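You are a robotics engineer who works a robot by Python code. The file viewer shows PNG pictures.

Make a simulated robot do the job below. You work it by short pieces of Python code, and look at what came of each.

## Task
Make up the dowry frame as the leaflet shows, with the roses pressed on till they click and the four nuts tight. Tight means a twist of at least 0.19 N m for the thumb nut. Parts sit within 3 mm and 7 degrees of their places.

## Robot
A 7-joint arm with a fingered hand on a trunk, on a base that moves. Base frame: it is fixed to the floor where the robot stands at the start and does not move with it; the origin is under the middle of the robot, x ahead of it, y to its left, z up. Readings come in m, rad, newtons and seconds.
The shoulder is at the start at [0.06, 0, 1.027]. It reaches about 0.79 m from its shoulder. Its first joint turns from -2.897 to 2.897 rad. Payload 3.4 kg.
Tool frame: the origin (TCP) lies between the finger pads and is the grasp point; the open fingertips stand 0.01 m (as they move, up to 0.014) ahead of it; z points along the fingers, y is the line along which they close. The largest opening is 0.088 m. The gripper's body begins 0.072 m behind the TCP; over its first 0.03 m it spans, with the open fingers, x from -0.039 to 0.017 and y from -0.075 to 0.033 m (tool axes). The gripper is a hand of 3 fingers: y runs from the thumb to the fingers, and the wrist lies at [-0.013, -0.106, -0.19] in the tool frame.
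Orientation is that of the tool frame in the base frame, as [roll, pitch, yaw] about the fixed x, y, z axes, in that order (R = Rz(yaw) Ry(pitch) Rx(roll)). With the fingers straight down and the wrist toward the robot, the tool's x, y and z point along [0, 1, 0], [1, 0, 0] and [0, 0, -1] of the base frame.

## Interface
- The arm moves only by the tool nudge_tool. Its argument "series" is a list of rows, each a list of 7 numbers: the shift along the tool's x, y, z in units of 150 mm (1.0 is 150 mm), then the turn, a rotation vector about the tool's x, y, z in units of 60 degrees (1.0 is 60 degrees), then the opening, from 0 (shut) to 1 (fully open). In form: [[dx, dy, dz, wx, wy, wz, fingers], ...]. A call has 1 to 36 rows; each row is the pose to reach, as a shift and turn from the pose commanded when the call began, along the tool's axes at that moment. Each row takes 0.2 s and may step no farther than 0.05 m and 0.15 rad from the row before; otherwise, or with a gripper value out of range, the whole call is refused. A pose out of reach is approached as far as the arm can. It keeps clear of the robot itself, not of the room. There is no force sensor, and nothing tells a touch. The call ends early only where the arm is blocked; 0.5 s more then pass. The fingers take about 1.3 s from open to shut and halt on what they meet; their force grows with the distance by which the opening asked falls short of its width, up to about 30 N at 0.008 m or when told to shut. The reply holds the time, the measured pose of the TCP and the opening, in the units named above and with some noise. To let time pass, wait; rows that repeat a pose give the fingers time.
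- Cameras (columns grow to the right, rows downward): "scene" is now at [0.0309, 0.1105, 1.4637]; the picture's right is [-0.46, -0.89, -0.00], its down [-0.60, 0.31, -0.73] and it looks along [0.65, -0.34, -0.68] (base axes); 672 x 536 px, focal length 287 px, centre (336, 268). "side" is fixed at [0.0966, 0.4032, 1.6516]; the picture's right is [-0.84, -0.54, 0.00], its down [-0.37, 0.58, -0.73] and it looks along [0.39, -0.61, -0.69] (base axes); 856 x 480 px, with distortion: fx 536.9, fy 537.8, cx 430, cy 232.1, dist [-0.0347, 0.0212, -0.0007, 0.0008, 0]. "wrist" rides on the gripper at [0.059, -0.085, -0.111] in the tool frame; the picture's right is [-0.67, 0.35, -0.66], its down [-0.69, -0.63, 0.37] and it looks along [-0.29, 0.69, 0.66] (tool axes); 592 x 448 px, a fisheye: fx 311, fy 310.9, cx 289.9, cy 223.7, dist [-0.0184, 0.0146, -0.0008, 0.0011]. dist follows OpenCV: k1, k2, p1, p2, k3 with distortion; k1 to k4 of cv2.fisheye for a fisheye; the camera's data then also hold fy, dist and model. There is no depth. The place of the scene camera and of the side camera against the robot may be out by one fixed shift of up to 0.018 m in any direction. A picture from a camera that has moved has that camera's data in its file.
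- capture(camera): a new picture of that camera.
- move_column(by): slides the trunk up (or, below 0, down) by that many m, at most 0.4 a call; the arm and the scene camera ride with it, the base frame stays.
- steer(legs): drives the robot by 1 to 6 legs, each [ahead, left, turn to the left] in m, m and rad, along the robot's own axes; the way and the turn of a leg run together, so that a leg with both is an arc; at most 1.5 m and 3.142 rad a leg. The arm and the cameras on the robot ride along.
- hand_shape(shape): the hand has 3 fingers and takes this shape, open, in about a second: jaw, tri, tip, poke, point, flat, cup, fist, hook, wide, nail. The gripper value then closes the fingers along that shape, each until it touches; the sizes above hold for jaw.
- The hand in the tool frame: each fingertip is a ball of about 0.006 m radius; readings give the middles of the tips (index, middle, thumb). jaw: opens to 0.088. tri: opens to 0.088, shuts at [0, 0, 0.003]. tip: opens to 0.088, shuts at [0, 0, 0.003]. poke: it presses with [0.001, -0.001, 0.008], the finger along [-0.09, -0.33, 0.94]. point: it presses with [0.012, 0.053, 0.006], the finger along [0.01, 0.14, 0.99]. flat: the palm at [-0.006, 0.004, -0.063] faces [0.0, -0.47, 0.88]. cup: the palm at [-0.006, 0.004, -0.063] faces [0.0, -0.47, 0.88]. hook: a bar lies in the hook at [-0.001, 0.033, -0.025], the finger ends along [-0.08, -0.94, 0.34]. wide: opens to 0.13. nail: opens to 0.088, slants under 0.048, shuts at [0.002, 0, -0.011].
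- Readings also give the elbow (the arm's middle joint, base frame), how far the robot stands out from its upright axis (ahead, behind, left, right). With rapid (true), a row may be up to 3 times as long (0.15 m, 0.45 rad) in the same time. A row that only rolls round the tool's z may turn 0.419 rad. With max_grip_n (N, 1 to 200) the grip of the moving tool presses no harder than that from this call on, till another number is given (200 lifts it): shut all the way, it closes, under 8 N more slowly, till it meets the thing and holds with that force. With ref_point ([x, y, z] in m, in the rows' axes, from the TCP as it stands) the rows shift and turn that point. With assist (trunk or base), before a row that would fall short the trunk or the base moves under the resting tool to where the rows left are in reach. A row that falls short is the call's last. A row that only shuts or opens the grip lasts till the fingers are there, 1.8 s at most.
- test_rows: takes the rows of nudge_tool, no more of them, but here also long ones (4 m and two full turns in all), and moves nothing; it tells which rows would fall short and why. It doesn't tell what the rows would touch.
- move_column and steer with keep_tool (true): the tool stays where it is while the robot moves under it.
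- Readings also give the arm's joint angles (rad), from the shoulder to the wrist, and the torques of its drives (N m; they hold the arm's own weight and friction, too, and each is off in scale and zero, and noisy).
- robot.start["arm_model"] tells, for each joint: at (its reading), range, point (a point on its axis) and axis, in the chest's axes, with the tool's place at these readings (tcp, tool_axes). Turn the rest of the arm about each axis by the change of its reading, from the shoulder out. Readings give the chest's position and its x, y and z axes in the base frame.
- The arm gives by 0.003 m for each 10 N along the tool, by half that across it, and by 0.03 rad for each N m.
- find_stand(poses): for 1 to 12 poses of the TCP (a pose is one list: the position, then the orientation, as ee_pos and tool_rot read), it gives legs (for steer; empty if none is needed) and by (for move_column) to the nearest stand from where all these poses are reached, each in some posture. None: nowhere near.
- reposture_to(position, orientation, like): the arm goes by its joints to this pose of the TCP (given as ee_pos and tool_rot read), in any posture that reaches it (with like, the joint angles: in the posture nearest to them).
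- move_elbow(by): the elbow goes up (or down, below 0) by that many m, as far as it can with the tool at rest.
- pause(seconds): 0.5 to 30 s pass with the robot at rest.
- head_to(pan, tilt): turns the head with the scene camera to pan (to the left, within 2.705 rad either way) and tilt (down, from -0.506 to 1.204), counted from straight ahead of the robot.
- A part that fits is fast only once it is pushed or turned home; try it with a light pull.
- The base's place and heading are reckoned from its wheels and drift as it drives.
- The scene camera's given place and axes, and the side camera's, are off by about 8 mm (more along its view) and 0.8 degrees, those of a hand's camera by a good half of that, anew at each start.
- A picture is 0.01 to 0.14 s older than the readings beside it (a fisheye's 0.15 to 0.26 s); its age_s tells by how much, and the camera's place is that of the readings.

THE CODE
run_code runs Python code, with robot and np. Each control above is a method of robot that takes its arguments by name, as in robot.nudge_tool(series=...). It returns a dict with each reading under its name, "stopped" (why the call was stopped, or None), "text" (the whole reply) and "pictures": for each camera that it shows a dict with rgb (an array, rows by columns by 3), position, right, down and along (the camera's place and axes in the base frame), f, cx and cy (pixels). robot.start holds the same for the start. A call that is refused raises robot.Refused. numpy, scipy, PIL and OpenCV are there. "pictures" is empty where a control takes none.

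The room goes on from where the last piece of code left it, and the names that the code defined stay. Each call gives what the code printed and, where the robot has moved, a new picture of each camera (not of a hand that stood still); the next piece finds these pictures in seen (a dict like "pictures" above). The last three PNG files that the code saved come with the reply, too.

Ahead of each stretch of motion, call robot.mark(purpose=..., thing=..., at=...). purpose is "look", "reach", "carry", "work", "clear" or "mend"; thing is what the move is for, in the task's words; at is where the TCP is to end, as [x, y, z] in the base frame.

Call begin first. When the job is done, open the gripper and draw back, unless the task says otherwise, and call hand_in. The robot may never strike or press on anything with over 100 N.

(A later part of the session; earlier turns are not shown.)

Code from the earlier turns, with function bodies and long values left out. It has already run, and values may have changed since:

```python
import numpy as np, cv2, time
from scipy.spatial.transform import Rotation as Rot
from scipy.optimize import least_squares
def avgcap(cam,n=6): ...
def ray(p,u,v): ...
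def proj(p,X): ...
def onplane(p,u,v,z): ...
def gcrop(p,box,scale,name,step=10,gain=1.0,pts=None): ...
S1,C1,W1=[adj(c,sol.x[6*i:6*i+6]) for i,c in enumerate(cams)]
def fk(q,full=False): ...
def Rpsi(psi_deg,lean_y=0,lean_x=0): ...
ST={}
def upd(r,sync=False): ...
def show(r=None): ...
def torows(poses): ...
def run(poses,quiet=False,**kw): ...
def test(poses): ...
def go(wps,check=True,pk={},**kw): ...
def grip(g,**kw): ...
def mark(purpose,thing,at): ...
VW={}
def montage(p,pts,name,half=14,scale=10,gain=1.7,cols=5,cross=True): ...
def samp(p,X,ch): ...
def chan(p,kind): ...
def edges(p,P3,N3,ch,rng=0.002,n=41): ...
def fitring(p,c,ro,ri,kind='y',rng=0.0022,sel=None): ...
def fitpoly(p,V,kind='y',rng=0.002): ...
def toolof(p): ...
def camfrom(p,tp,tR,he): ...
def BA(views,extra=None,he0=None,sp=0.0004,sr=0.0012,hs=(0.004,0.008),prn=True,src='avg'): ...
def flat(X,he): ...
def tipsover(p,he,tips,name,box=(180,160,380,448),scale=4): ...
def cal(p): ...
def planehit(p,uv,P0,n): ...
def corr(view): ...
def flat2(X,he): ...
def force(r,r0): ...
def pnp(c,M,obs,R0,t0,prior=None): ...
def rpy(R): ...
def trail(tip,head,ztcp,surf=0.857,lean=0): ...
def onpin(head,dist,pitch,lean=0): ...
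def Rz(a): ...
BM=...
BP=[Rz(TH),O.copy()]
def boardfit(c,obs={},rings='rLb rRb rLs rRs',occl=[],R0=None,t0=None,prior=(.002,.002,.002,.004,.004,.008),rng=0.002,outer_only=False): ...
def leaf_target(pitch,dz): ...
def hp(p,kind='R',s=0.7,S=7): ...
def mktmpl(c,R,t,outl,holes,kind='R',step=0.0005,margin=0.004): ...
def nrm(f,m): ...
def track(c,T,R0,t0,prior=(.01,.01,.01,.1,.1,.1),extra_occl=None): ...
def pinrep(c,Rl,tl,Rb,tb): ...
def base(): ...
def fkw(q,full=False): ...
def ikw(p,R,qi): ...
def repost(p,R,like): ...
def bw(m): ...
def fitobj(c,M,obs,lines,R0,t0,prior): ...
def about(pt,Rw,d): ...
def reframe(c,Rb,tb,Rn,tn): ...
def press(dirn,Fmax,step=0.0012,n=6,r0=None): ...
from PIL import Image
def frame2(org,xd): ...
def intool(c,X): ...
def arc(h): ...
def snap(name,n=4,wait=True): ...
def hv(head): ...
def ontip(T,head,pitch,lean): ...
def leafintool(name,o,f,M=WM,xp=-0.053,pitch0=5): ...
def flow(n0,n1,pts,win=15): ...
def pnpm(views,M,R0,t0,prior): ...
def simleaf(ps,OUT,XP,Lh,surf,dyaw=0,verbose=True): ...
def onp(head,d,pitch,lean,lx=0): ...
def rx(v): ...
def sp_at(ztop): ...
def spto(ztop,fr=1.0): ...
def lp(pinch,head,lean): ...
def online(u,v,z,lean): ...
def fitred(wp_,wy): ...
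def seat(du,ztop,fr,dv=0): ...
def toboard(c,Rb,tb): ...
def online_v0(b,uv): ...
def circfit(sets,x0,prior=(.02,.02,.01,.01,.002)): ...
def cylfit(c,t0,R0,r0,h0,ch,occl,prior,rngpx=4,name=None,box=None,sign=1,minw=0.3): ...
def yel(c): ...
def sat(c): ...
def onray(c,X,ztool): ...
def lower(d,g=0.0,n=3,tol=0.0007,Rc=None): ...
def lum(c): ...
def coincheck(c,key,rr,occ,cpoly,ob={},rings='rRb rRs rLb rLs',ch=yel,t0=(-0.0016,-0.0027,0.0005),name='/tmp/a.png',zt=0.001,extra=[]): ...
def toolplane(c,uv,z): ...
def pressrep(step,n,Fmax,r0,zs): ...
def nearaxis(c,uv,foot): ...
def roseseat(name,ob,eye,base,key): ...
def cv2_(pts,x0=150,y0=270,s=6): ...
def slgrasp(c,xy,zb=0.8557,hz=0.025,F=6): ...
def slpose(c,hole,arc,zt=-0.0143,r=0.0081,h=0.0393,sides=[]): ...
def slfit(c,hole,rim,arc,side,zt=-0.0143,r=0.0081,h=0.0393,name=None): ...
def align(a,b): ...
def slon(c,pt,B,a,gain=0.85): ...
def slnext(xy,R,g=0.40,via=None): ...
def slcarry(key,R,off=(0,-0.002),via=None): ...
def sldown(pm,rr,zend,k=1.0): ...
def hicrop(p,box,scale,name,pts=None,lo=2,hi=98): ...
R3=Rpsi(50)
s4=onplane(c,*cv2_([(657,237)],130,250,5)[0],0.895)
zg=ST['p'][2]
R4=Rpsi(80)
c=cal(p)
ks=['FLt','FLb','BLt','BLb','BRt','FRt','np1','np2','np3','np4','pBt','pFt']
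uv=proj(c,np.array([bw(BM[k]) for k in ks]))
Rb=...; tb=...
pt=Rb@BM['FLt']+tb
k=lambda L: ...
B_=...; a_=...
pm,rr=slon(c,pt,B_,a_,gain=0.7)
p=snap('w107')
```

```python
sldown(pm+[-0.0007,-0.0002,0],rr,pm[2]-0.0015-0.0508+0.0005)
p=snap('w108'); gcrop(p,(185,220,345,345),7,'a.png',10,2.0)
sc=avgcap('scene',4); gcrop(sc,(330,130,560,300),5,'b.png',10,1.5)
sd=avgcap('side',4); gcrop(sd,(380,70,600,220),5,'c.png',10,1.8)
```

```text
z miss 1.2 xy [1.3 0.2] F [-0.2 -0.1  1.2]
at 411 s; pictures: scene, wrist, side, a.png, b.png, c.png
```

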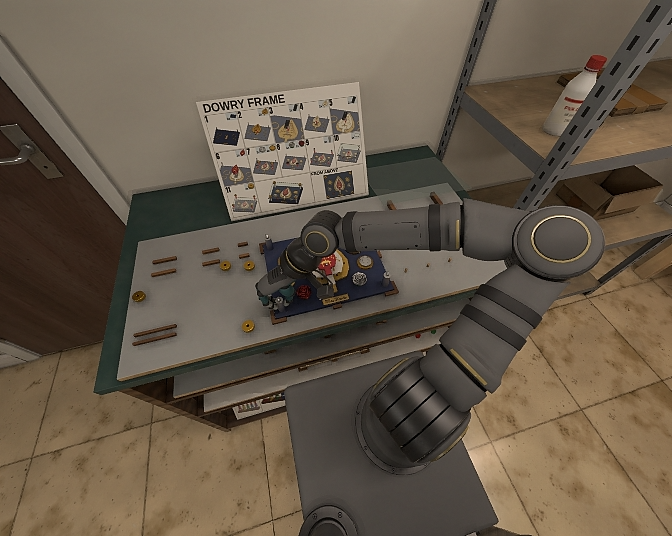

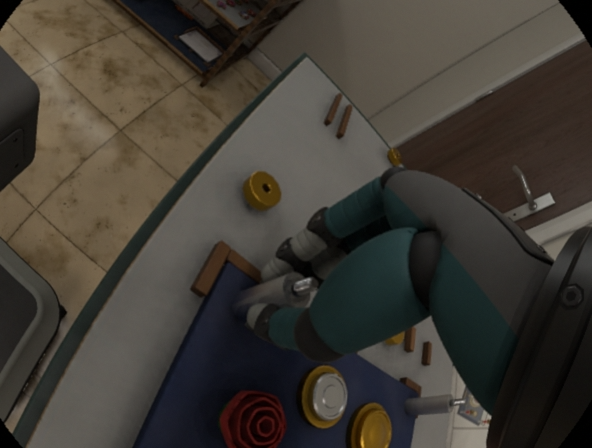

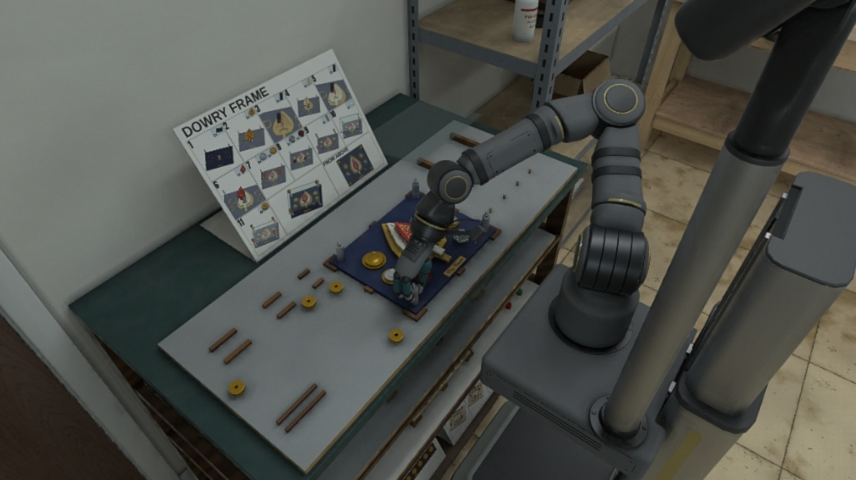

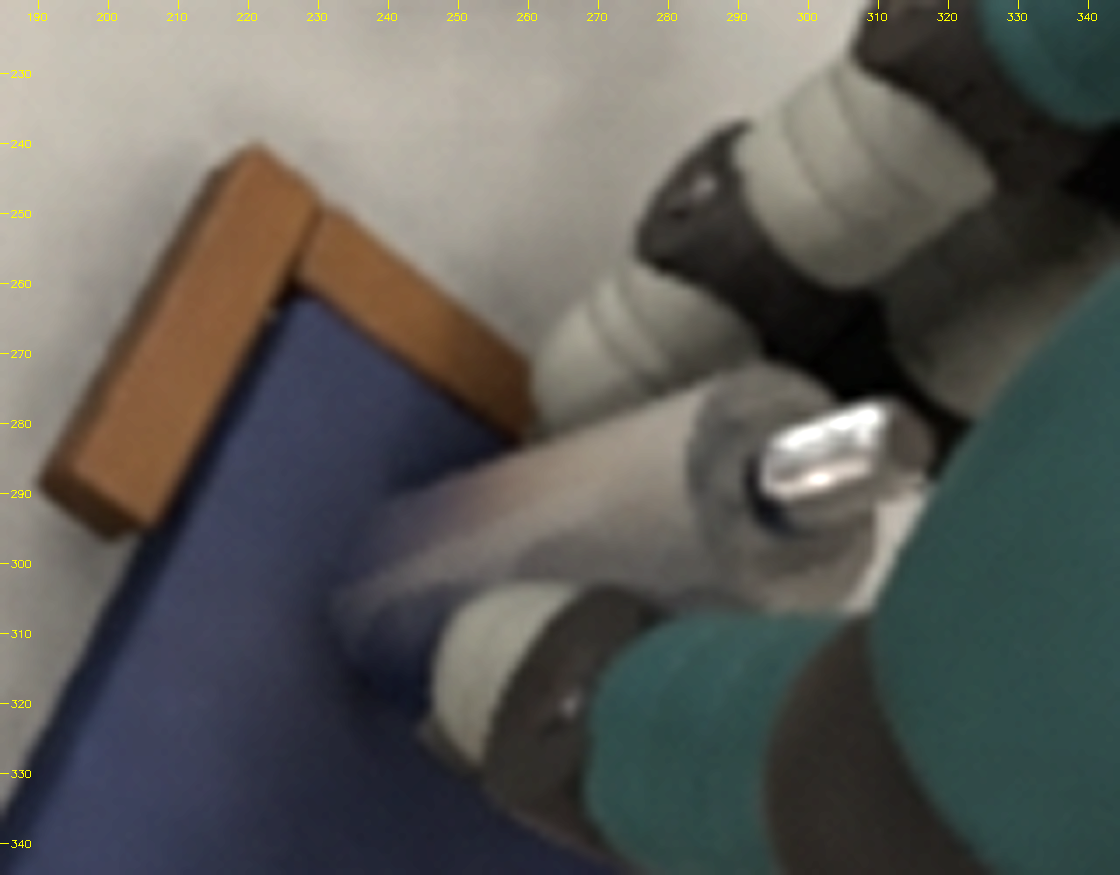

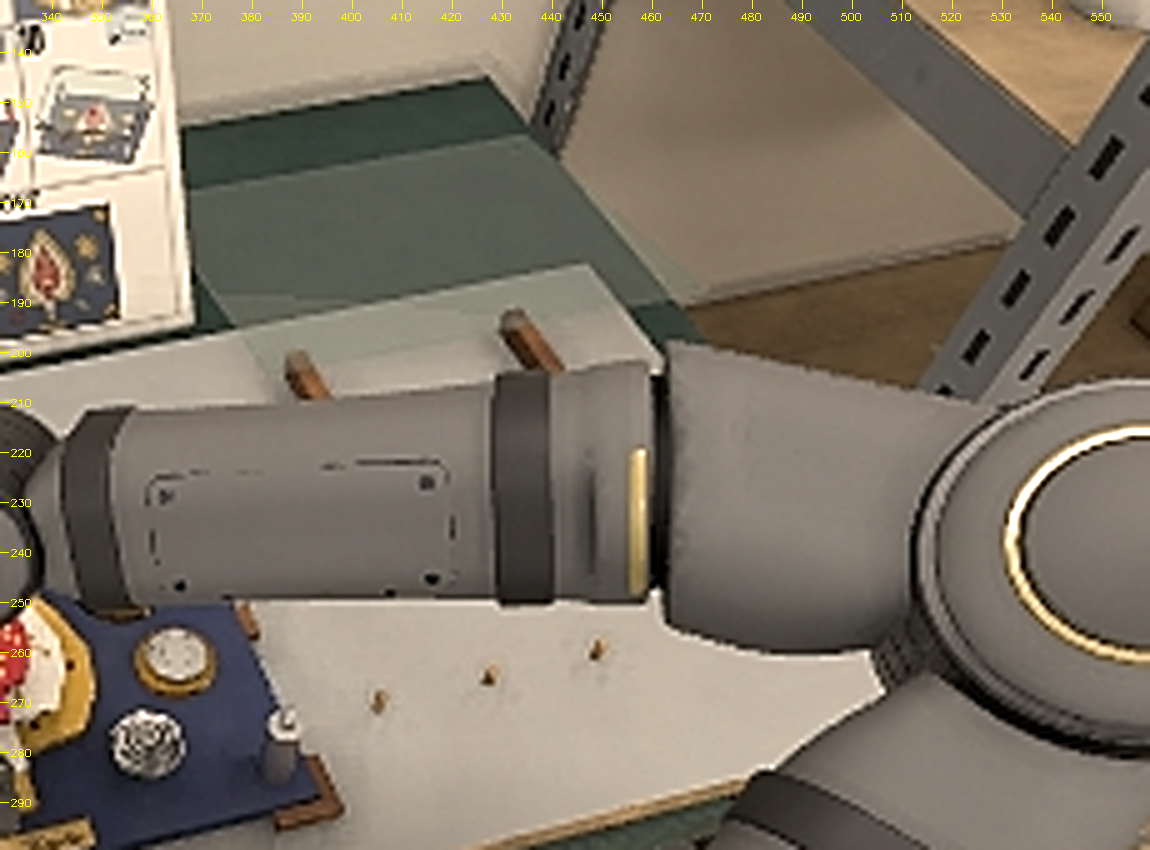

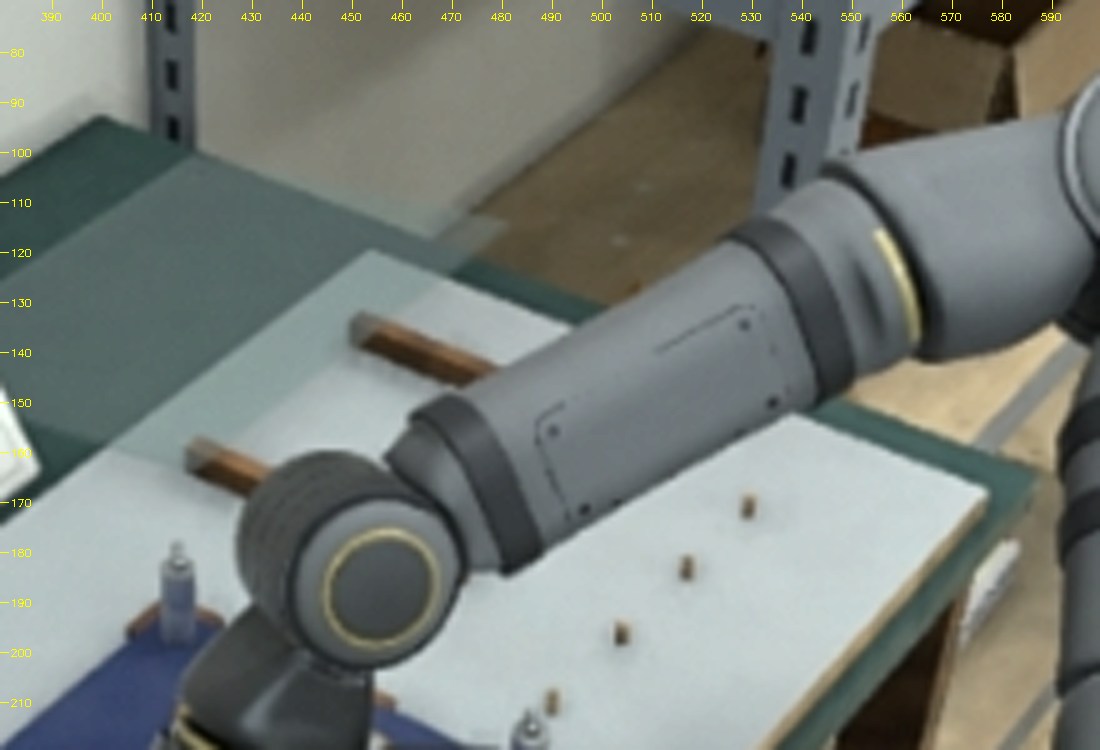

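```python
am=robot.start['arm_model']
QL=np.array(am['range'])
def Rp(al,H=-3.9,roll=0):
    a,h=np.radians([al,H]); z=np.array([np.cos(a)*np.cos(h),np.cos(a)*np.sin(h),-np.sin(a)]); y=np.array([-np.sin(a)*np.cos(h),-np.sin(a)*np.sin(h),-np.cos(a)])
    return Rot.from_rotvec(np.radians(roll)*hv(H)).as_matrix()@np.c_[np.cross(y,z),y,z]
print(hv(0))
def ikS(p,R,qi,stand,el=None,it=60):
    """stand=(x,y,heading,chest z); el = wished swivel angle"""
    A=Rot.from_rotvec([0,0,stand[2]]).as_matrix(); c0=np.array([stand[0]-0.002,stand[1]+0.0015,stand[3]]); pc=A.T@(np.array(p)-c0); Rc_=A.T@R
    q=np.array(qi,float)
    for i in range(it):
        pp,RR,pts,axs=fk(q,True); e=np.r_[pc-pp,0.2*Rot.from_matrix(Rc_@RR.T).as_rotvec()]
        if np.linalg.norm(e)<2e-5: break
        J=np.r_[np.cross(axs,pp-pts).T,0.2*axs.T]; dq=J.T@np.linalg.solve(J@J.T+1e-4*np.eye(6),e); q=np.clip(q+dq*min(1,0.4/np.abs(dq).max()),QL[:,0],QL[:,1])
    return q,np.linalg.norm(e),pts@A.T+c0
def family(p,R,stand,n=60,seed=0):
    rs=np.random.RandomState(seed); out=[]
    for i in range(n):
        q,e,pts=ikS(p,R,rs.uniform(QL[:,0],QL[:,1])*0.8,stand)
        if e<1e-3 and all(np.abs(q-o[0]).max()>0.35 for o in out): out.append((q,pts[3],pts[5]))
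    out.sort(key=lambda o:(np.sign(o[0][5]),np.sign(o[0][1]),o[0][0]))
    for q,el,w in out: print('  q',np.round(q,2),'elbow',np.round(el,2),'margin',np.round(np.minimum(q-QL[:,0],QL[:,1]-q).min(),2))
S2_=(0.109,-0.249,-0.075,1.02)
print('pickup'); family([0.688,-0.598,0.878],Rp(28),S2_,120)
print('place from (-0.03,-0.10)'); family([0.45,-0.23,0.95],Rp(-10),(-0.03,-0.10,-0.075,1.02),120)
```

```text
[1. 0. 0.]
pickup
  q [-2.86 -0.95  2.57  1.13 -2.24 -0.93 -1.05] elbow [ 0.38 -0.35  1.15] margin 0.0
  q [-1.98 -1.2  -1.99  1.13  2.18 -0.95 -0.2 ] elbow [ 0.28 -0.48  1.1 ] margin 0.27
  q [-1.92 -1.47 -1.58  1.13  1.71 -1.17 -0.11] elbow [ 0.27 -0.49  1.05] margin 0.0
  q [ 0.01  1.66 -1.84  1.13 -0.98 -1.57 -1.07] elbow [ 0.42 -0.31  1.01] margin 0.4
  q [ 0.18  1.02 -0.8   1.13 -2.03 -1.01 -1.11] elbow [ 0.39 -0.33  1.14] margin 0.83
  q [ 0.2   1.97 -2.4   1.13 -0.41 -1.76 -0.84] elbow [ 0.4  -0.34  0.94] margin 0.09
  q [ 0.37  0.91 -0.41  1.13 -2.4  -0.88 -0.99] elbow [ 0.37 -0.36  1.15] margin 0.46
  q [ 0.64  0.88  0.06  1.13 -2.86 -0.79 -0.78] elbow [ 0.34 -0.4   1.16] margin 0.0
  q [ 1.    1.    0.74  1.13  2.67 -0.82 -0.4 ] elbow [ 0.3  -0.45  1.14] margin 0.19
  q [ 1.01  1.97  2.4   1.13  0.88 -1.61 -0.23] elbow [ 0.31 -0.46  0.94] margin 0.09
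  q [ 1.19  1.69  1.89  1.13  1.37 -1.36 -0.11] elbow [ 0.28 -0.49  1.  ] margin 0.37
  q [ 1.22  1.38  1.44  1.13  1.85 -1.1  -0.12] elbow [ 0.27 -0.49  1.06] margin 0.68
  q [-2.86 -0.95  2.56  1.13  0.91  0.94  2.09] elbow [ 0.38 -0.35  1.15] margin 0.0
  q [-2.22 -0.95 -2.57  1.13 -0.28  0.79  2.65] elbow [ 0.31 -0.43  1.15] margin 0.0
  q [ 0.27  0.96 -0.6   1.13  0.92  0.94  2.09] elbow [ 0.38 -0.35  1.15] margin 0.92
  q [0.66 0.88 0.09 1.13 0.25 0.79 2.38] elbow [ 0.34 -0.4   1.16] margin 0.62
  q [ 0.89  0.93  0.5   1.13 -0.2   0.79  2.6 ] elbow [ 0.31 -0.43  1.15] margin 0.4
  q [ 1.06  1.05  0.86  1.13 -0.61  0.85  2.8 ] elbow [ 0.29 -0.46  1.13] margin 0.2
place from (-0.03,-0.10)
  q [-1.87 -0.15 -2.22  2.54 -0.49 -0.59 -3.  ] elbow [ 0.07 -0.16  1.27] margin 0.0
  q [-1.41 -0.5  -1.74  2.54 -0.13 -0.48  2.66] elbow [ 0.03 -0.24  1.25] margin 0.02
  q [-1.35 -0.73 -1.67  2.54  0.14 -0.48  2.23] elbow [ 0.01 -0.28  1.21] margin 0.02
  q [-1.31 -1.45 -1.58  2.54  0.65 -0.76  1.2 ] elbow [-0.02 -0.36  1.05] margin 0.02
  q [ 2.03 -1.47  1.58  2.54 -0.52 -1.41 -1.59] elbow [0.19 0.1  1.05] margin 0.0
  q [ 2.07 -0.73  1.67  2.54 -0.68 -1.03 -2.15] elbow [0.15 0.03 1.21] margin 0.02
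  q [ 2.22 -0.33  1.84  2.54 -0.67 -0.8  -2.5 ] elbow [ 0.12 -0.06  1.26] margin 0.02
  q [-1.12  1.39 -1.56  2.54 -0.54 -1.37 -1.65] elbow [0.19 0.1  1.07] margin 0.02
  q [-1.1   2.06 -1.63  2.54 -0.26 -1.61 -1.1 ] elbow [0.18 0.08 0.9 ] margin 0.0
  q [-1.09  0.87 -1.5   2.54 -0.67 -1.11 -2.04] elbow [0.16 0.05 1.19] margin 0.02
  q [-1.01  0.47 -1.39  2.54 -0.68 -0.88 -2.37] elbow [ 0.13 -0.02  1.25] margin 0.02
  q [-0.53  0.15 -0.9   2.54 -0.61 -0.7  -2.71] elbow [ 0.09 -0.1   1.27] margin 0.02
  q [ 0.67  0.1   0.31  2.54 -0.54 -0.63 -2.89] elbow [ 0.08 -0.13  1.28] margin 0.02
  q [ 1.21  0.14  0.86  2.54 -0.5  -0.59 -2.99] elbow [ 0.07 -0.15  1.27] margin 0.01
  q [ 1.64  0.34  1.3   2.54 -0.32 -0.52  2.96] elbow [ 0.05 -0.2   1.26] margin 0.02
  q [ 1.77  0.63  1.45  2.54  0.03 -0.48  2.41] elbow [ 0.02 -0.26  1.23] margin 0.02
  q [ 1.82  1.13  1.53  2.54  0.51 -0.6   1.57] elbow [-0.01 -0.34  1.13] margin 0.02
  q [ 1.83  1.83  1.6   2.54  0.69 -0.97  0.85] elbow [-0.02 -0.35  0.95] margin 0.02
  q [ 1.83  1.44  1.56  2.54  0.64 -0.75  1.21] elbow [-0.02 -0.36  1.05] margin 0.02
  q [-2.21 -0.11 -2.57  2.54  2.62  0.61  0.22] elbow [ 0.08 -0.14  1.28] margin 0.0
  q [-1.61 -0.24 -1.96  2.54  2.73  0.55 -0.01] elbow [ 0.06 -0.18  1.27] margin 0.02
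  q [-1.34 -0.85 -1.65  2.54 -2.86  0.51 -1.14] elbow [ 0.   -0.3   1.19] margin 0.0
  q [-1.32 -1.13 -1.61  2.54 -2.63  0.61 -1.58] elbow [-0.01 -0.34  1.13] margin 0.02
  q [-1.31 -1.46 -1.58  2.54 -2.49  0.76 -1.95] elbow [-0.02 -0.36  1.05] margin 0.01
  q [ 2.03 -1.31  1.59  2.54  2.57  1.34  1.44] elbow [0.19 0.1  1.09] margin 0.02
  q [ 2.07 -0.75  1.67  2.54  2.46  1.04  1.01] elbow [0.16 0.03 1.21] margin 0.02
  q [ 2.2  -0.35  1.83  2.54  2.47  0.81  0.65] elbow [ 0.12 -0.05  1.26] margin 0.02
  q [ 0.14  0.09 -0.21  2.54  2.57  0.65  0.32] elbow [ 0.08 -0.12  1.28] margin 0.02
  q [0.62 0.1  0.26 2.54 2.6  0.63 0.26] elbow [ 0.08 -0.13  1.28] margin 0.02
  q [ 1.56  0.26  1.21  2.54  2.75  0.54 -0.04] elbow [ 0.06 -0.18  1.27] margin 0.02
  q [ 1.8   0.85  1.49  2.54 -2.86  0.51 -1.14] elbow [ 0.   -0.3   1.19] margin 0.0
  q [ 1.81  2.06  1.63  2.54 -2.47  1.1  -2.47] elbow [-0.01 -0.33  0.9 ] margin 0.0
  q [ 1.83  1.61  1.58  2.54 -2.46  0.85 -2.1 ] elbow [-0.02 -0.36  1.01] margin 0.02
at 411 s; pictures: none, as the robot has not moved
```

```python
ph=np.array([0.640,-0.594,0.925]); Rh=Rp(28)
qs,e,_=ikS([0.455,-0.107,0.97],ST['Rc'],ST['q'],S2_); print(np.round(qs,2),e)
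qh,e,pts=ikS(ph,Rh,[1.3,1.3,1.4,1.4,1.8,-1.1,-0.1],S2_); print(np.round(qh,2),e,np.round(pts[3],2))
KP=np.array([[0,0,0],[0.059,-0.085,-0.111],[0,0.035,-0.04],[0,-0.04,-0.03]])
for f in np.linspace(0,1,11):
    p_,R_,pts=fkw(qs+(qh-qs)*f,True); print(round(f,1),'tcp',np.round(p_,3),'cam',np.round(p_+R_@KP[1],2),'wrist',np.round(pts[5],2),'elbow',np.round(pts[3],2))
q=qh
S3_=(-0.09,-0.15,-0.075,1.02)
for P,al,st in [((0.688,-0.598,0.878),28,S2_),((0.62,-0.593,0.93),15,S2_),((0.54,-0.585,0.96),0,S2_),((0.53,-0.55,0.99),-12,S2_),((0.53,-0.55,0.99),-12,(0.01,-0.2,-0.075,1.02)),((0.53,-0.55,0.99),-12,S3_),((0.49,-0.4,0.99),-12,S3_),((0.45,-0.23,0.96),-12,S3_),((0.445,-0.23,0.93),-15,S3_),((0.445,-0.23,0.907),10,S3_),((0.40,-0.23,0.907),10,S3_)]:
    q,e,pts=ikS(P,Rp(al),q,st); print(P,al,np.round(q,2),round(e,4),'elbow',np.round(pts[3],2),'wrist',np.round(pts[5],2))
```

```text
[ 1.26  1.01  1.92  2.23 -0.6   0.9  -0.56] 1.4344414273976267e-06
[ 1.42  1.27  1.51  1.37  1.91 -1.14 -0.08] 1.5388649687643712e-06 [ 0.22 -0.5   1.1 ]
0.0 tcp [ 0.455 -0.107  0.972] cam [ 0.38 -0.18  1.08] wrist [ 0.45 -0.21  1.16] elbow [ 0.25 -0.45  1.17]
0.1 tcp [ 0.492 -0.079  1.023] cam [ 0.41 -0.17  1.11] wrist [ 0.47 -0.24  1.17] elbow [ 0.25 -0.46  1.16]
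0.2 tcp [ 0.548 -0.081  1.082] cam [ 0.45 -0.17  1.15] wrist [ 0.49 -0.27  1.17] elbow [ 0.24 -0.46  1.16]
0.3 tcp [ 0.615 -0.119  1.135] cam [ 0.5  -0.2   1.19] wrist [ 0.51 -0.31  1.17] elbow [ 0.24 -0.47  1.15]
0.4 tcp [ 0.679 -0.191  1.167] cam [ 0.55 -0.25  1.22] wrist [ 0.52 -0.34  1.17] elbow [ 0.24 -0.47  1.14]
0.5 tcp [ 0.729 -0.286  1.172] cam [ 0.59 -0.32  1.23] wrist [ 0.53 -0.38  1.16] elbow [ 0.24 -0.48  1.14]
0.6 tcp [ 0.754 -0.387  1.149] cam [ 0.62 -0.4   1.22] wrist [ 0.54 -0.42  1.15] elbow [ 0.23 -0.48  1.13]
0.7 tcp [ 0.753 -0.479  1.101] cam [ 0.63 -0.48  1.2 ] wrist [ 0.54 -0.46  1.15] elbow [ 0.23 -0.49  1.12]
0.8 tcp [ 0.729 -0.547  1.039] cam [ 0.63 -0.56  1.15] wrist [ 0.54 -0.5   1.13] elbow [ 0.23 -0.49  1.11]
0.9 tcp [ 0.688 -0.585  0.977] cam [ 0.61 -0.61  1.1 ] wrist [ 0.53 -0.54  1.12] elbow [ 0.22 -0.49  1.11]
1.0 tcp [ 0.64  -0.594  0.927] cam [ 0.58 -0.65  1.05] wrist [ 0.52 -0.57  1.11] elbow [ 0.22 -0.5   1.1 ]
(0.688, -0.598, 0.878) 28 [ 1.21  1.37  1.42  1.13  1.87 -1.09 -0.13] 0.0 elbow [ 0.27 -0.49  1.07] wrist [ 0.57 -0.58  1.06]
(0.62, -0.593, 0.93) 15 [ 1.66  1.31  1.54  1.65  1.86 -0.86 -0.04] 0.0 elbow [ 0.16 -0.51  1.09] wrist [ 0.47 -0.57  1.08]
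(0.54, -0.585, 0.96) 0 [ 2.11  1.41  1.64  2.04  1.84 -0.64 -0.12] 0.0 elbow [ 0.05 -0.48  1.06] wrist [ 0.35 -0.56  1.07]
(0.53, -0.55, 0.99) -12 [ 2.25  1.45  1.65  2.24  1.74 -0.42 -0.03] 0.0 elbow [ 0.02 -0.46  1.05] wrist [ 0.32 -0.52  1.05]
(0.53, -0.55, 0.99) -12 [ 1.82  1.45  1.59  1.8   1.76 -0.43 -0.07] 0.0 elbow [ 0.02 -0.46  1.05] wrist [ 0.32 -0.52  1.05]
(0.53, -0.55, 0.99) -12 [ 1.37  1.56  1.67  1.18  1.89 -0.56 -0.39] 0.0 elbow [ 0.03 -0.41  1.03] wrist [ 0.32 -0.52  1.05]
(0.49, -0.4, 0.99) -12 [ 1.6   1.21  1.47  1.92  1.08 -0.33  0.88] 0.0 elbow [-0.02 -0.4   1.11] wrist [ 0.28 -0.37  1.05]
(0.45, -0.23, 0.96) -12 [ 1.46  1.48  1.57  2.38  0.55 -0.94  1.33] 0.0 elbow [ 0.01 -0.41  1.04] wrist [ 0.24 -0.2   1.02]
(0.445, -0.23, 0.93) -15 [ 1.48  1.57  1.43  2.4   0.31 -0.93  1.4 ] 0.0 elbow [ 0.01 -0.41  1.02] wrist [ 0.24 -0.2   0.98]
(0.445, -0.23, 0.907) 10 [ 1.37  1.29  1.56  2.24  1.11 -0.96  1.12] 0.0 elbow [ 0.03 -0.4   1.09] wrist [ 0.28 -0.21  1.04]
(0.4, -0.23, 0.907) 10 [ 1.52  1.28  1.61  2.42  1.1  -0.97  1.15] 0.0 elbow [-0.  -0.4  1.1] wrist [ 0.23 -0.21  1.04]
at 411 s; pictures: none, as the robot has not moved
```

```python
p0=ST['pc'].copy(); mark('clear','clear sleeve',p0+[0,0,0.07])
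run([(p0,ST['Rc'],0.36)],quiet=True)
go([(p0+[0,0,0.04],ST['Rc'],0.36),(p0+[0.015,-0.02,0.075],ST['Rc'],0.30)],pk=dict(blend=0.02))
mark('reach','clear pane',ph)
try:
    repost(ph,Rh,qh)
except robot.Refused as ex: print('refused',ex)
p=snap('w109'); gcrop(p,(0,0,592,448),2,'a.png',20,1.4)
sd=avgcap('side',6); VW['sd109']=sd; gcrop(sd,(380,60,580,210),6,'b.png',10,1.8)
sc=avgcap('scene',6); VW['sc109']=sc
```

```text
t 413.9 stop None p [0.4691, -0.1271, 0.9675] err mm [-1.2 -0.3  0.4] deg [ 0.31 -0.21 -0.  ] gap 0.0243 tips [[0.0047, 0.0178, 0.0043], [-0.009, 0.0192, 0.0031], [0.0002, -0.0182, 0.0029]]
   q [1.276, 1.051, 1.881, 2.189, -0.613, 0.941, -0.632] tau [-0.31, -5.37, 5.18, -3.0, 0.22, -0.35, 0.05] base [0.109, -0.2492, -0.075] chest z 1.0216
t 417.2 stop None p [0.6406, -0.5939, 0.926] err mm [0.6 0.1 1. ] deg [-0.02 -0.26  0.05] gap 0.0251 tips [[0.0044, 0.019, 0.0044], [-0.0093, 0.0193, 0.0041], [0.001, -0.0203, 0.0033]]
   q [1.421, 1.258, 1.499, 1.367, 1.923, -1.127, -0.079] tau [-0.57, -11.33, 6.22, -1.71, -0.08, 0.23, 0.02] base [0.109, -0.2491, -0.075] chest z 1.0207
at 418 s; pictures: scene, wrist, side, a.png, b.png
```

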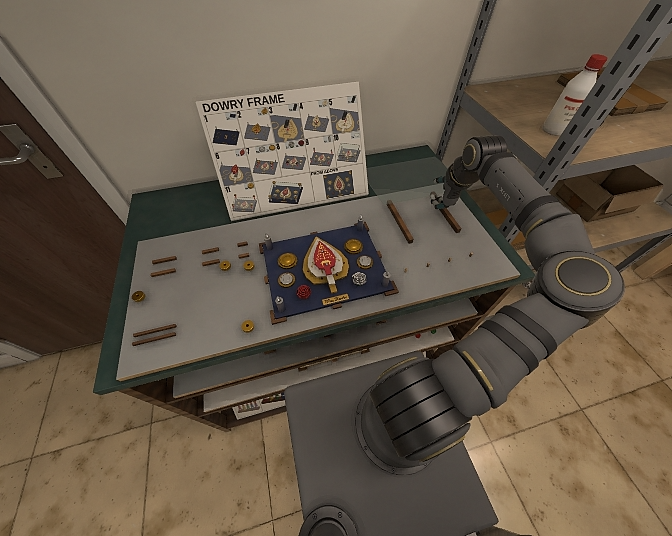

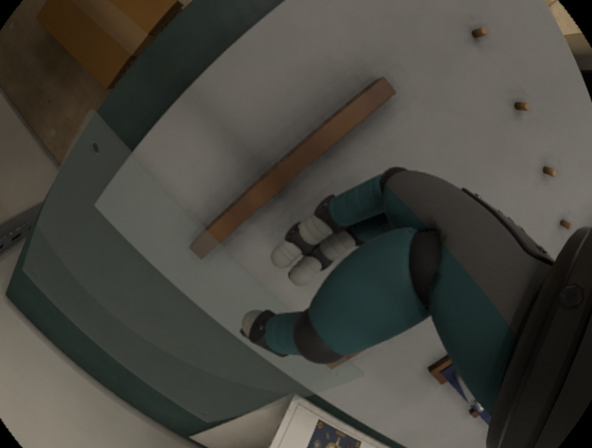

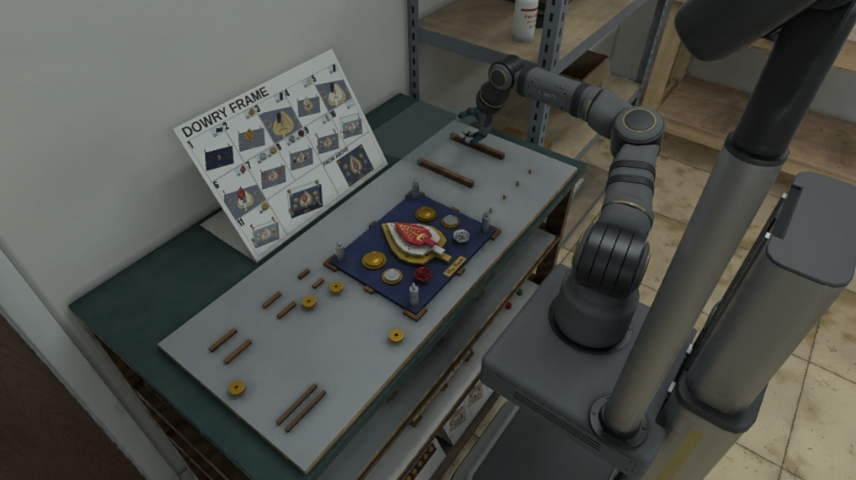

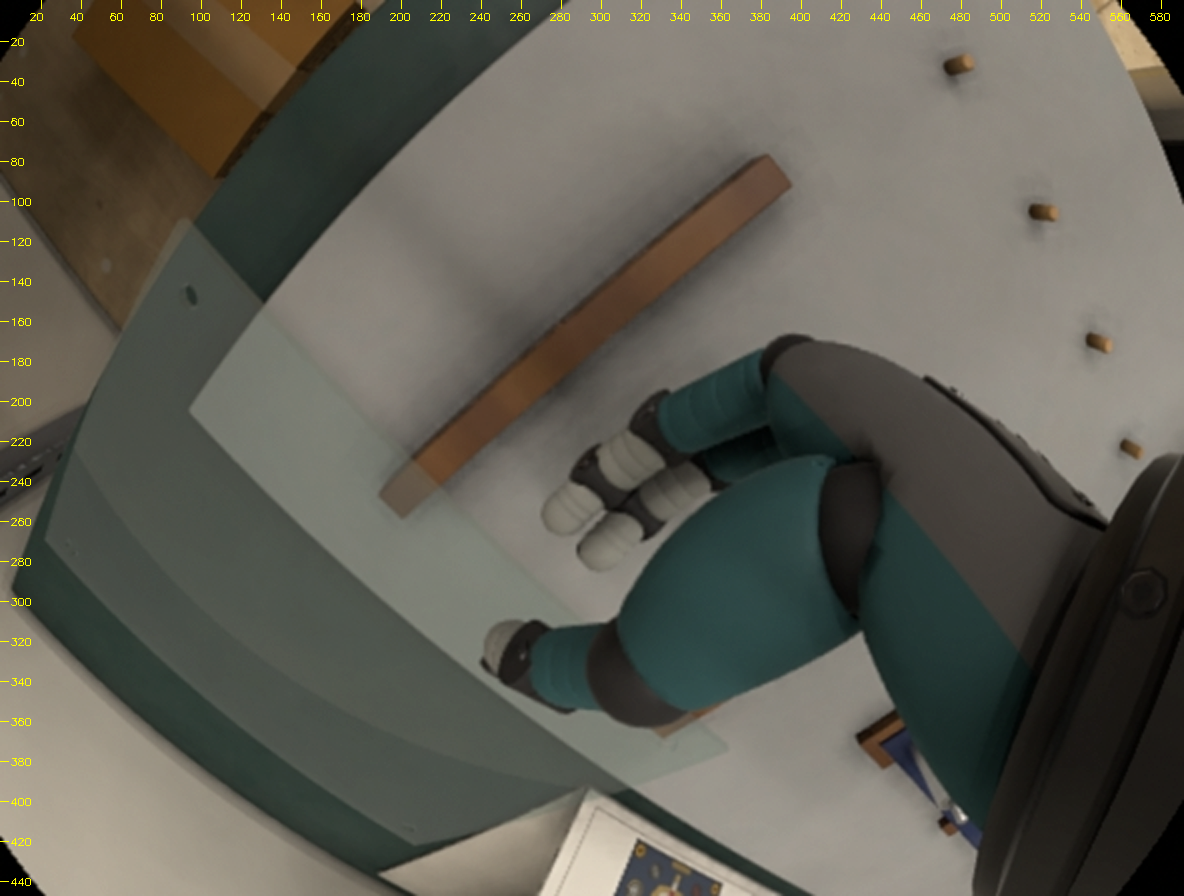

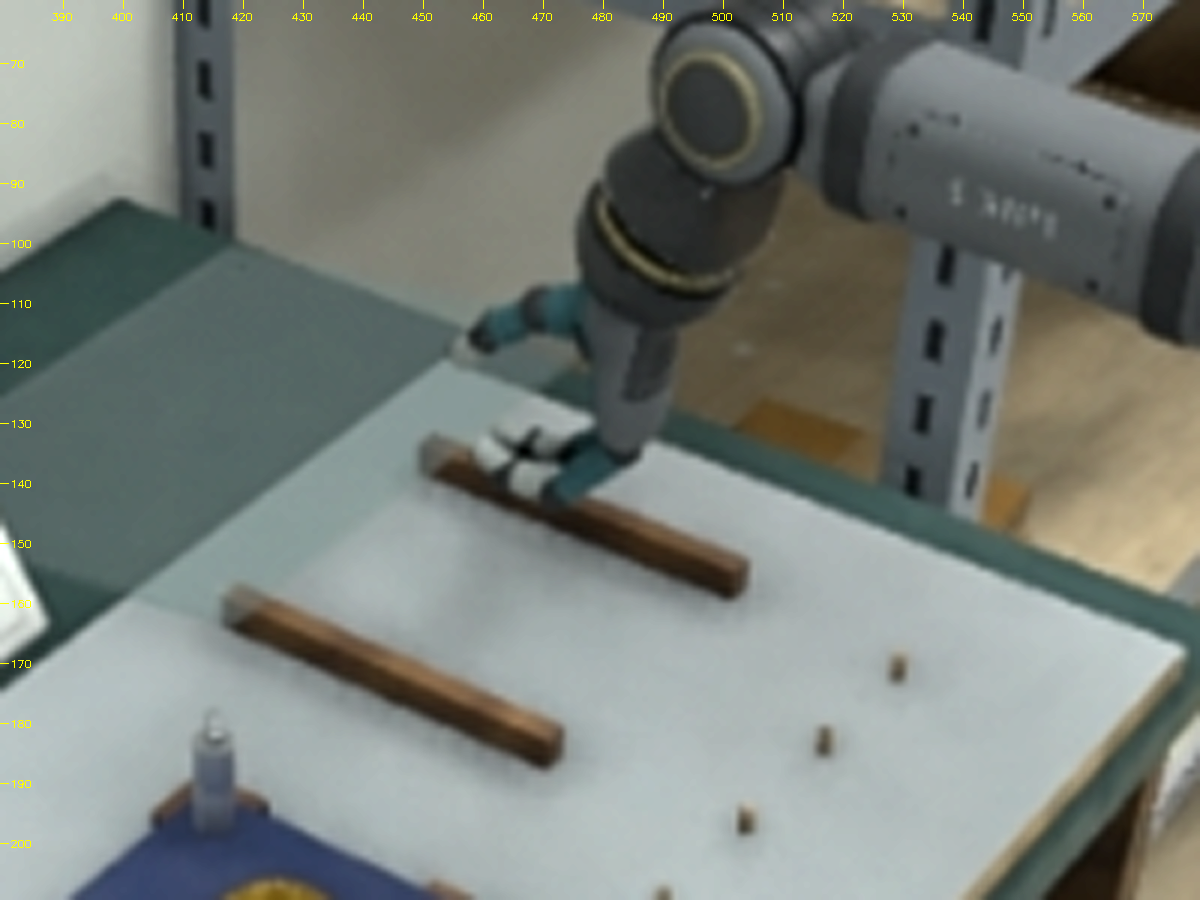

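```python
c=cal(VW['w109'])
def tiles(p,cs,half=20,scale=12,name='a.png',pts=None,cols=2,lo=1,hi=99):
    ims=[]
    for u,v in cs:
        u=int(min(max(u,half),p['rgb'].shape[1]-half)); v=int(min(max(v,half),p['rgb'].shape[0]-half)); hicrop(p,(u-half,v-half,u+half,v+half),scale,'_t.png',pts,lo,hi); ims.append(Image.open('_t.png').copy())
    w=ims[0].size[0]; im=Image.new('RGB',(w*cols,w*((len(ims)+cols-1)//cols)))
    for i,t in enumerate(ims): im.paste(t,(w*(i%cols),w*(i//cols)))
    import os; os.remove('_t.png'); im.save(name)
tiles(c,[(96,128),(35,270),(205,415),(348,372)],half=26,scale=11)
hicrop(c,(160,195,320,325),7,'b.png',lo=15,hi=99)
```

```text
at 418 s; pictures: a.png, b.png
```

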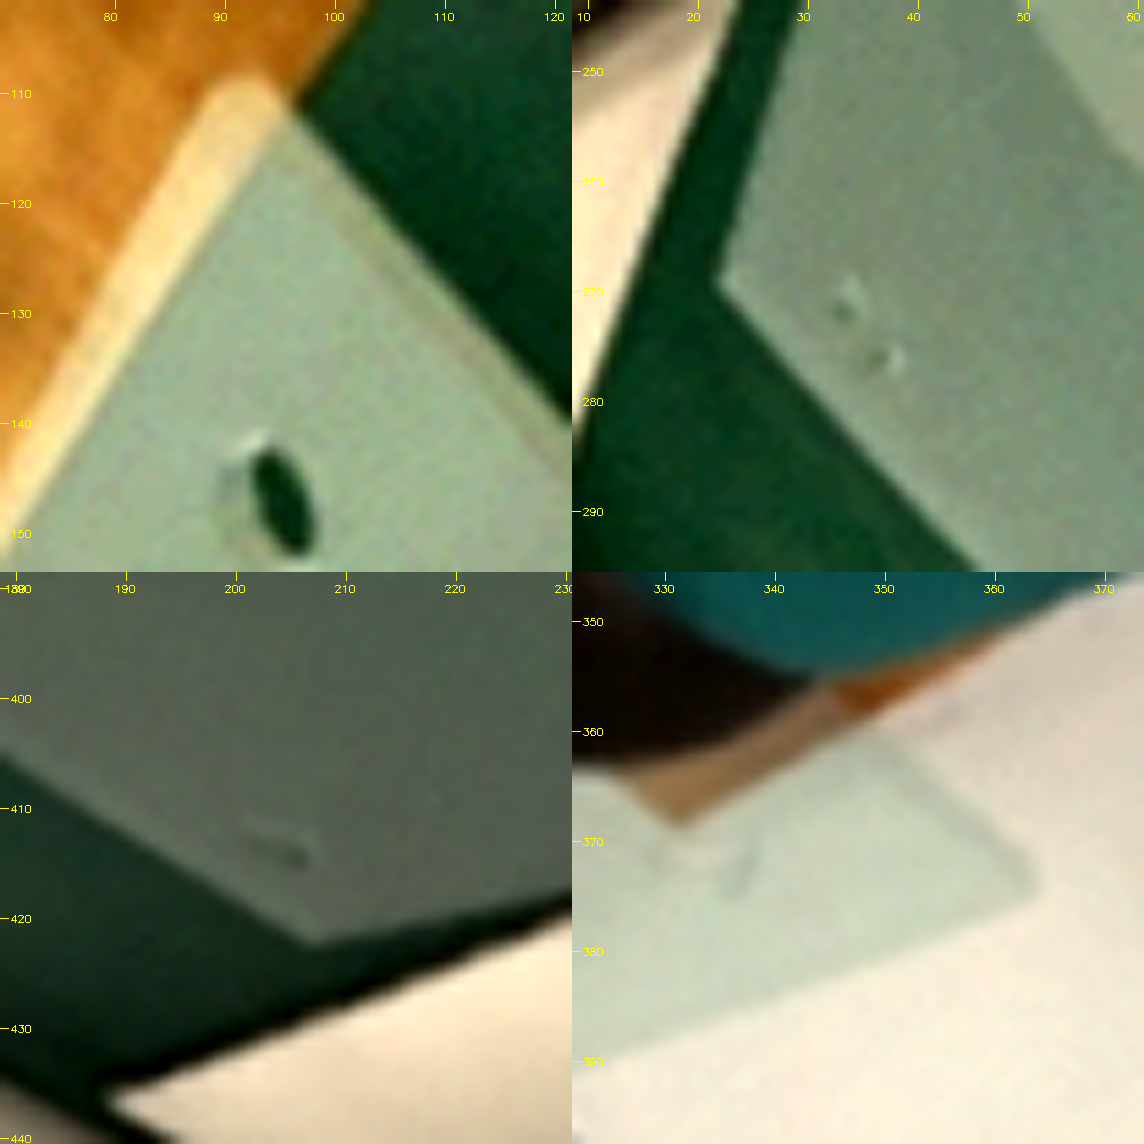

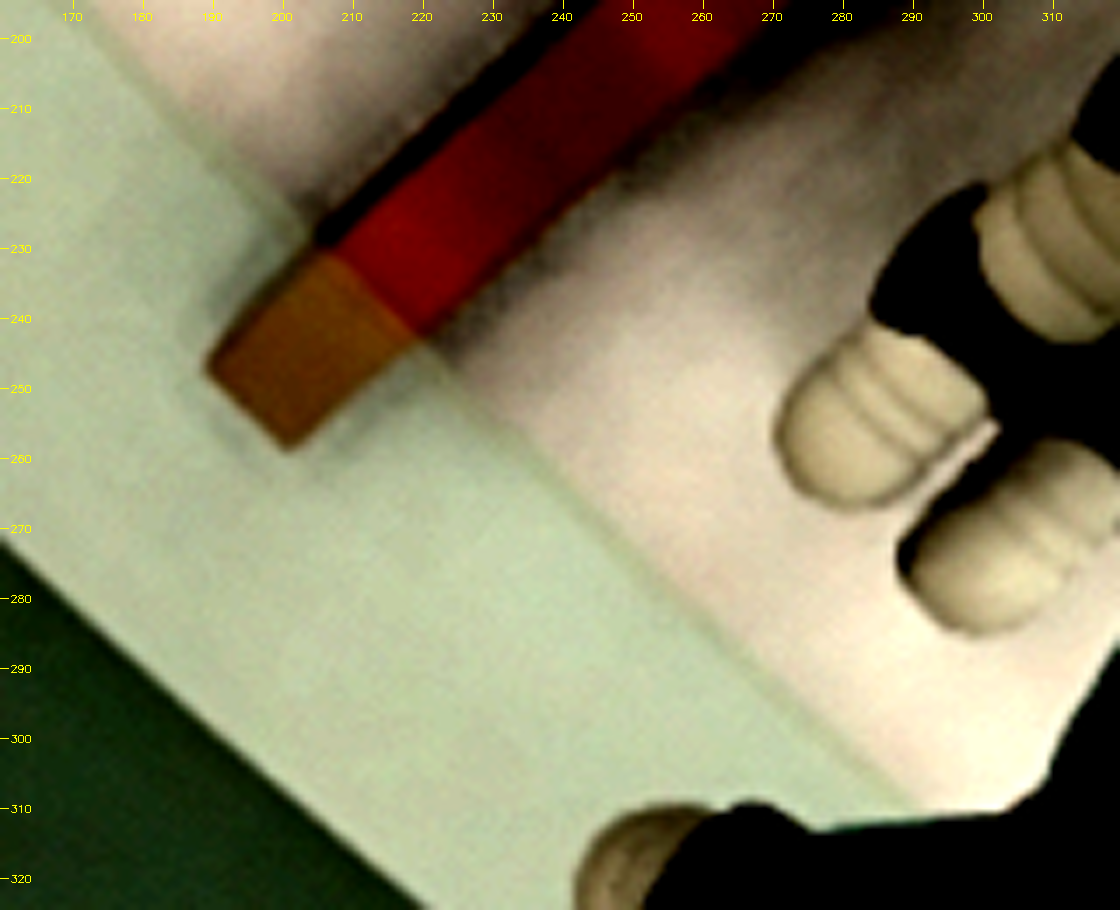

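```python
PD=np.array([0.110,0.140,0.004]); HX,HY=0.091,0.1218
def ppts(PD):
    a,b,t=PD; d={}
    for k,(sx,sy) in dict(FL=(-1,1),FR=(-1,-1),BL=(1,1),BR=(1,-1)).items():
        d[k+'t']=np.array([sx*a,sy*b,t]); d[k+'b']=np.array([sx*a,sy*b,0]); d[k+'h']=np.array([sx*HX,sy*HY,t/2])
    return d
def panefit(views,R0,t0,free=False,prior=(.02,.02,.02,.2,.2,.2),quiet=False):
    """views: (cam, {key:uv}, [((k1,k2),[uv..]),..])"""
    def res(x):
        R=Rot.from_rotvec(x[3:6]).as_matrix()@R0; t=t0+x[:3]; M=ppts(PD+x[6:9]); out=[]
        for cam,ob,ed in views:
            for k,u in ob.items(): out+=list((proj(cam,R@M[k]+t)-u)/0.5)
            for (k1,k2),U in ed:
                n=np.cross(R@M[k1]+t-cam['position'],R@M[k2]+t-cam['position']); n/=np.linalg.norm(n)
                for u in U: d=ray(cam,*u); out.append(d@n/np.linalg.norm(d)*cam['f']/0.5)
        return np.r_[out,x[:6]/np.array(prior),x[6:9]/(0.003 if free else 1e-6)]
    s=least_squares(res,np.zeros(9),loss='soft_l1',x_scale=1e-3); x=s.x; R=Rot.from_rotvec(x[3:6]).as_matrix()@R0; t=t0+x[:3]
    if not quiet: print('pane centre',np.round(t,4),'rpy',np.round(Rot.from_matrix(R).as_euler('xyz',True),2),'dims',np.round((PD+x[6:9])*1e3,1),'res px',np.round(s.fun[:-9]*.5,1))
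    return R,t,PD+x[6:9]
ob=dict(FRt=(89.0,109.2),FRb=(93.0,107.9),BRt=(21.6,269.4),BLt=(207.1,422.6),FLt=(363.6,375.8),FLb=(364.5,373.0),FRh=(95.2,147.2),BRh=(35.4,273.3),BLh=(203.8,413.6),FLh=(333.6,372.6))
ed=[(('FRb','FLb'),cv2_([(100,12),(300,215),(440,358),(700,615),(920,805)],160,195,7))]
Rq,tq,PDq=panefit([(c,ob,ed)],Rot.from_euler('xyz',[0,7,-4],True).as_matrix(),np.array([0.78,-0.61,0.858]),free=True)
M=ppts(PDq); print({k:np.round(Rq@M[k]+tq,4) for k in ['FLb','FRb','BLb','BRb']})
print('batten', [np.round(onplane(c,*u,0.871),4) for u in [(200.8,258.6),(190.5,247.5),(395.3,92.3),(384,77.5)]])
print('hole dia',np.linalg.norm(onplane(c,93.6,142.1,0.876)-onplane(c,97.0,152.2,0.876)))
```

```text
pane centre [ 0.7762 -0.6099  0.86  ] rpy [ 0.16  8.78 -4.51] dims [109.4 139.5   3.5] res px [ 0.5 -0.3  0.1 -0.  -0.2  0.  -0.   0.5  0.4  0.2 -0.6 -0.3 -0.3  0.2
  0.  -0.5  1.  -0.3  0.1 -0.2 -0.4 -0.5 -0.1  0.8 -0.4]
{'FLb': array([ 0.6794, -0.4624,  0.8771]), 'FRb': array([ 0.6574, -0.7404,  0.8763]), 'BLb': array([ 0.8951, -0.4794,  0.8437]), 'BRb': array([ 0.873 , -0.7574,  0.8429])}
batten [array([ 0.6881, -0.6224,  0.871 ]), array([ 0.6866, -0.6324,  0.871 ]), array([ 0.5292, -0.6113,  0.871 ]), array([ 0.5283, -0.622 ,  0.871 ])]
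hole dia 0.007034996003078516
at 418 s; pictures: none, as the robot has not moved
```

```python
print(type(S1), list(S1.keys()) if isinstance(S1,dict) else S1)
gcrop(VW['sd109'],(448,98,498,148),20,'a.png',10,2.0)
tips=np.array(ST['r']['fingertips']); W=tips@ST['R'].T+ST['p']; print(np.round(proj(S1,W)+[2.9,0.2],1))
print(np.round(proj(c,tips@c['tR'].T+c['tp']),1))
gcrop(c,(230,150,430,370),5,'b.png',10,2.0)
```

```text
<class 'dict'> ['position', 'right', 'down', 'along', 'f', 'cx', 'cy', 'fy', 'dist', 'model', 'age_s', 'rgb', 'f32']
[[462.5 131.1]
 [459.6 133.6]
 [456.5 117.1]]
[[281.  256.5]
 [299.2 273.1]
 [254.4 322.1]]
at 418 s; pictures: a.png, b.png
```

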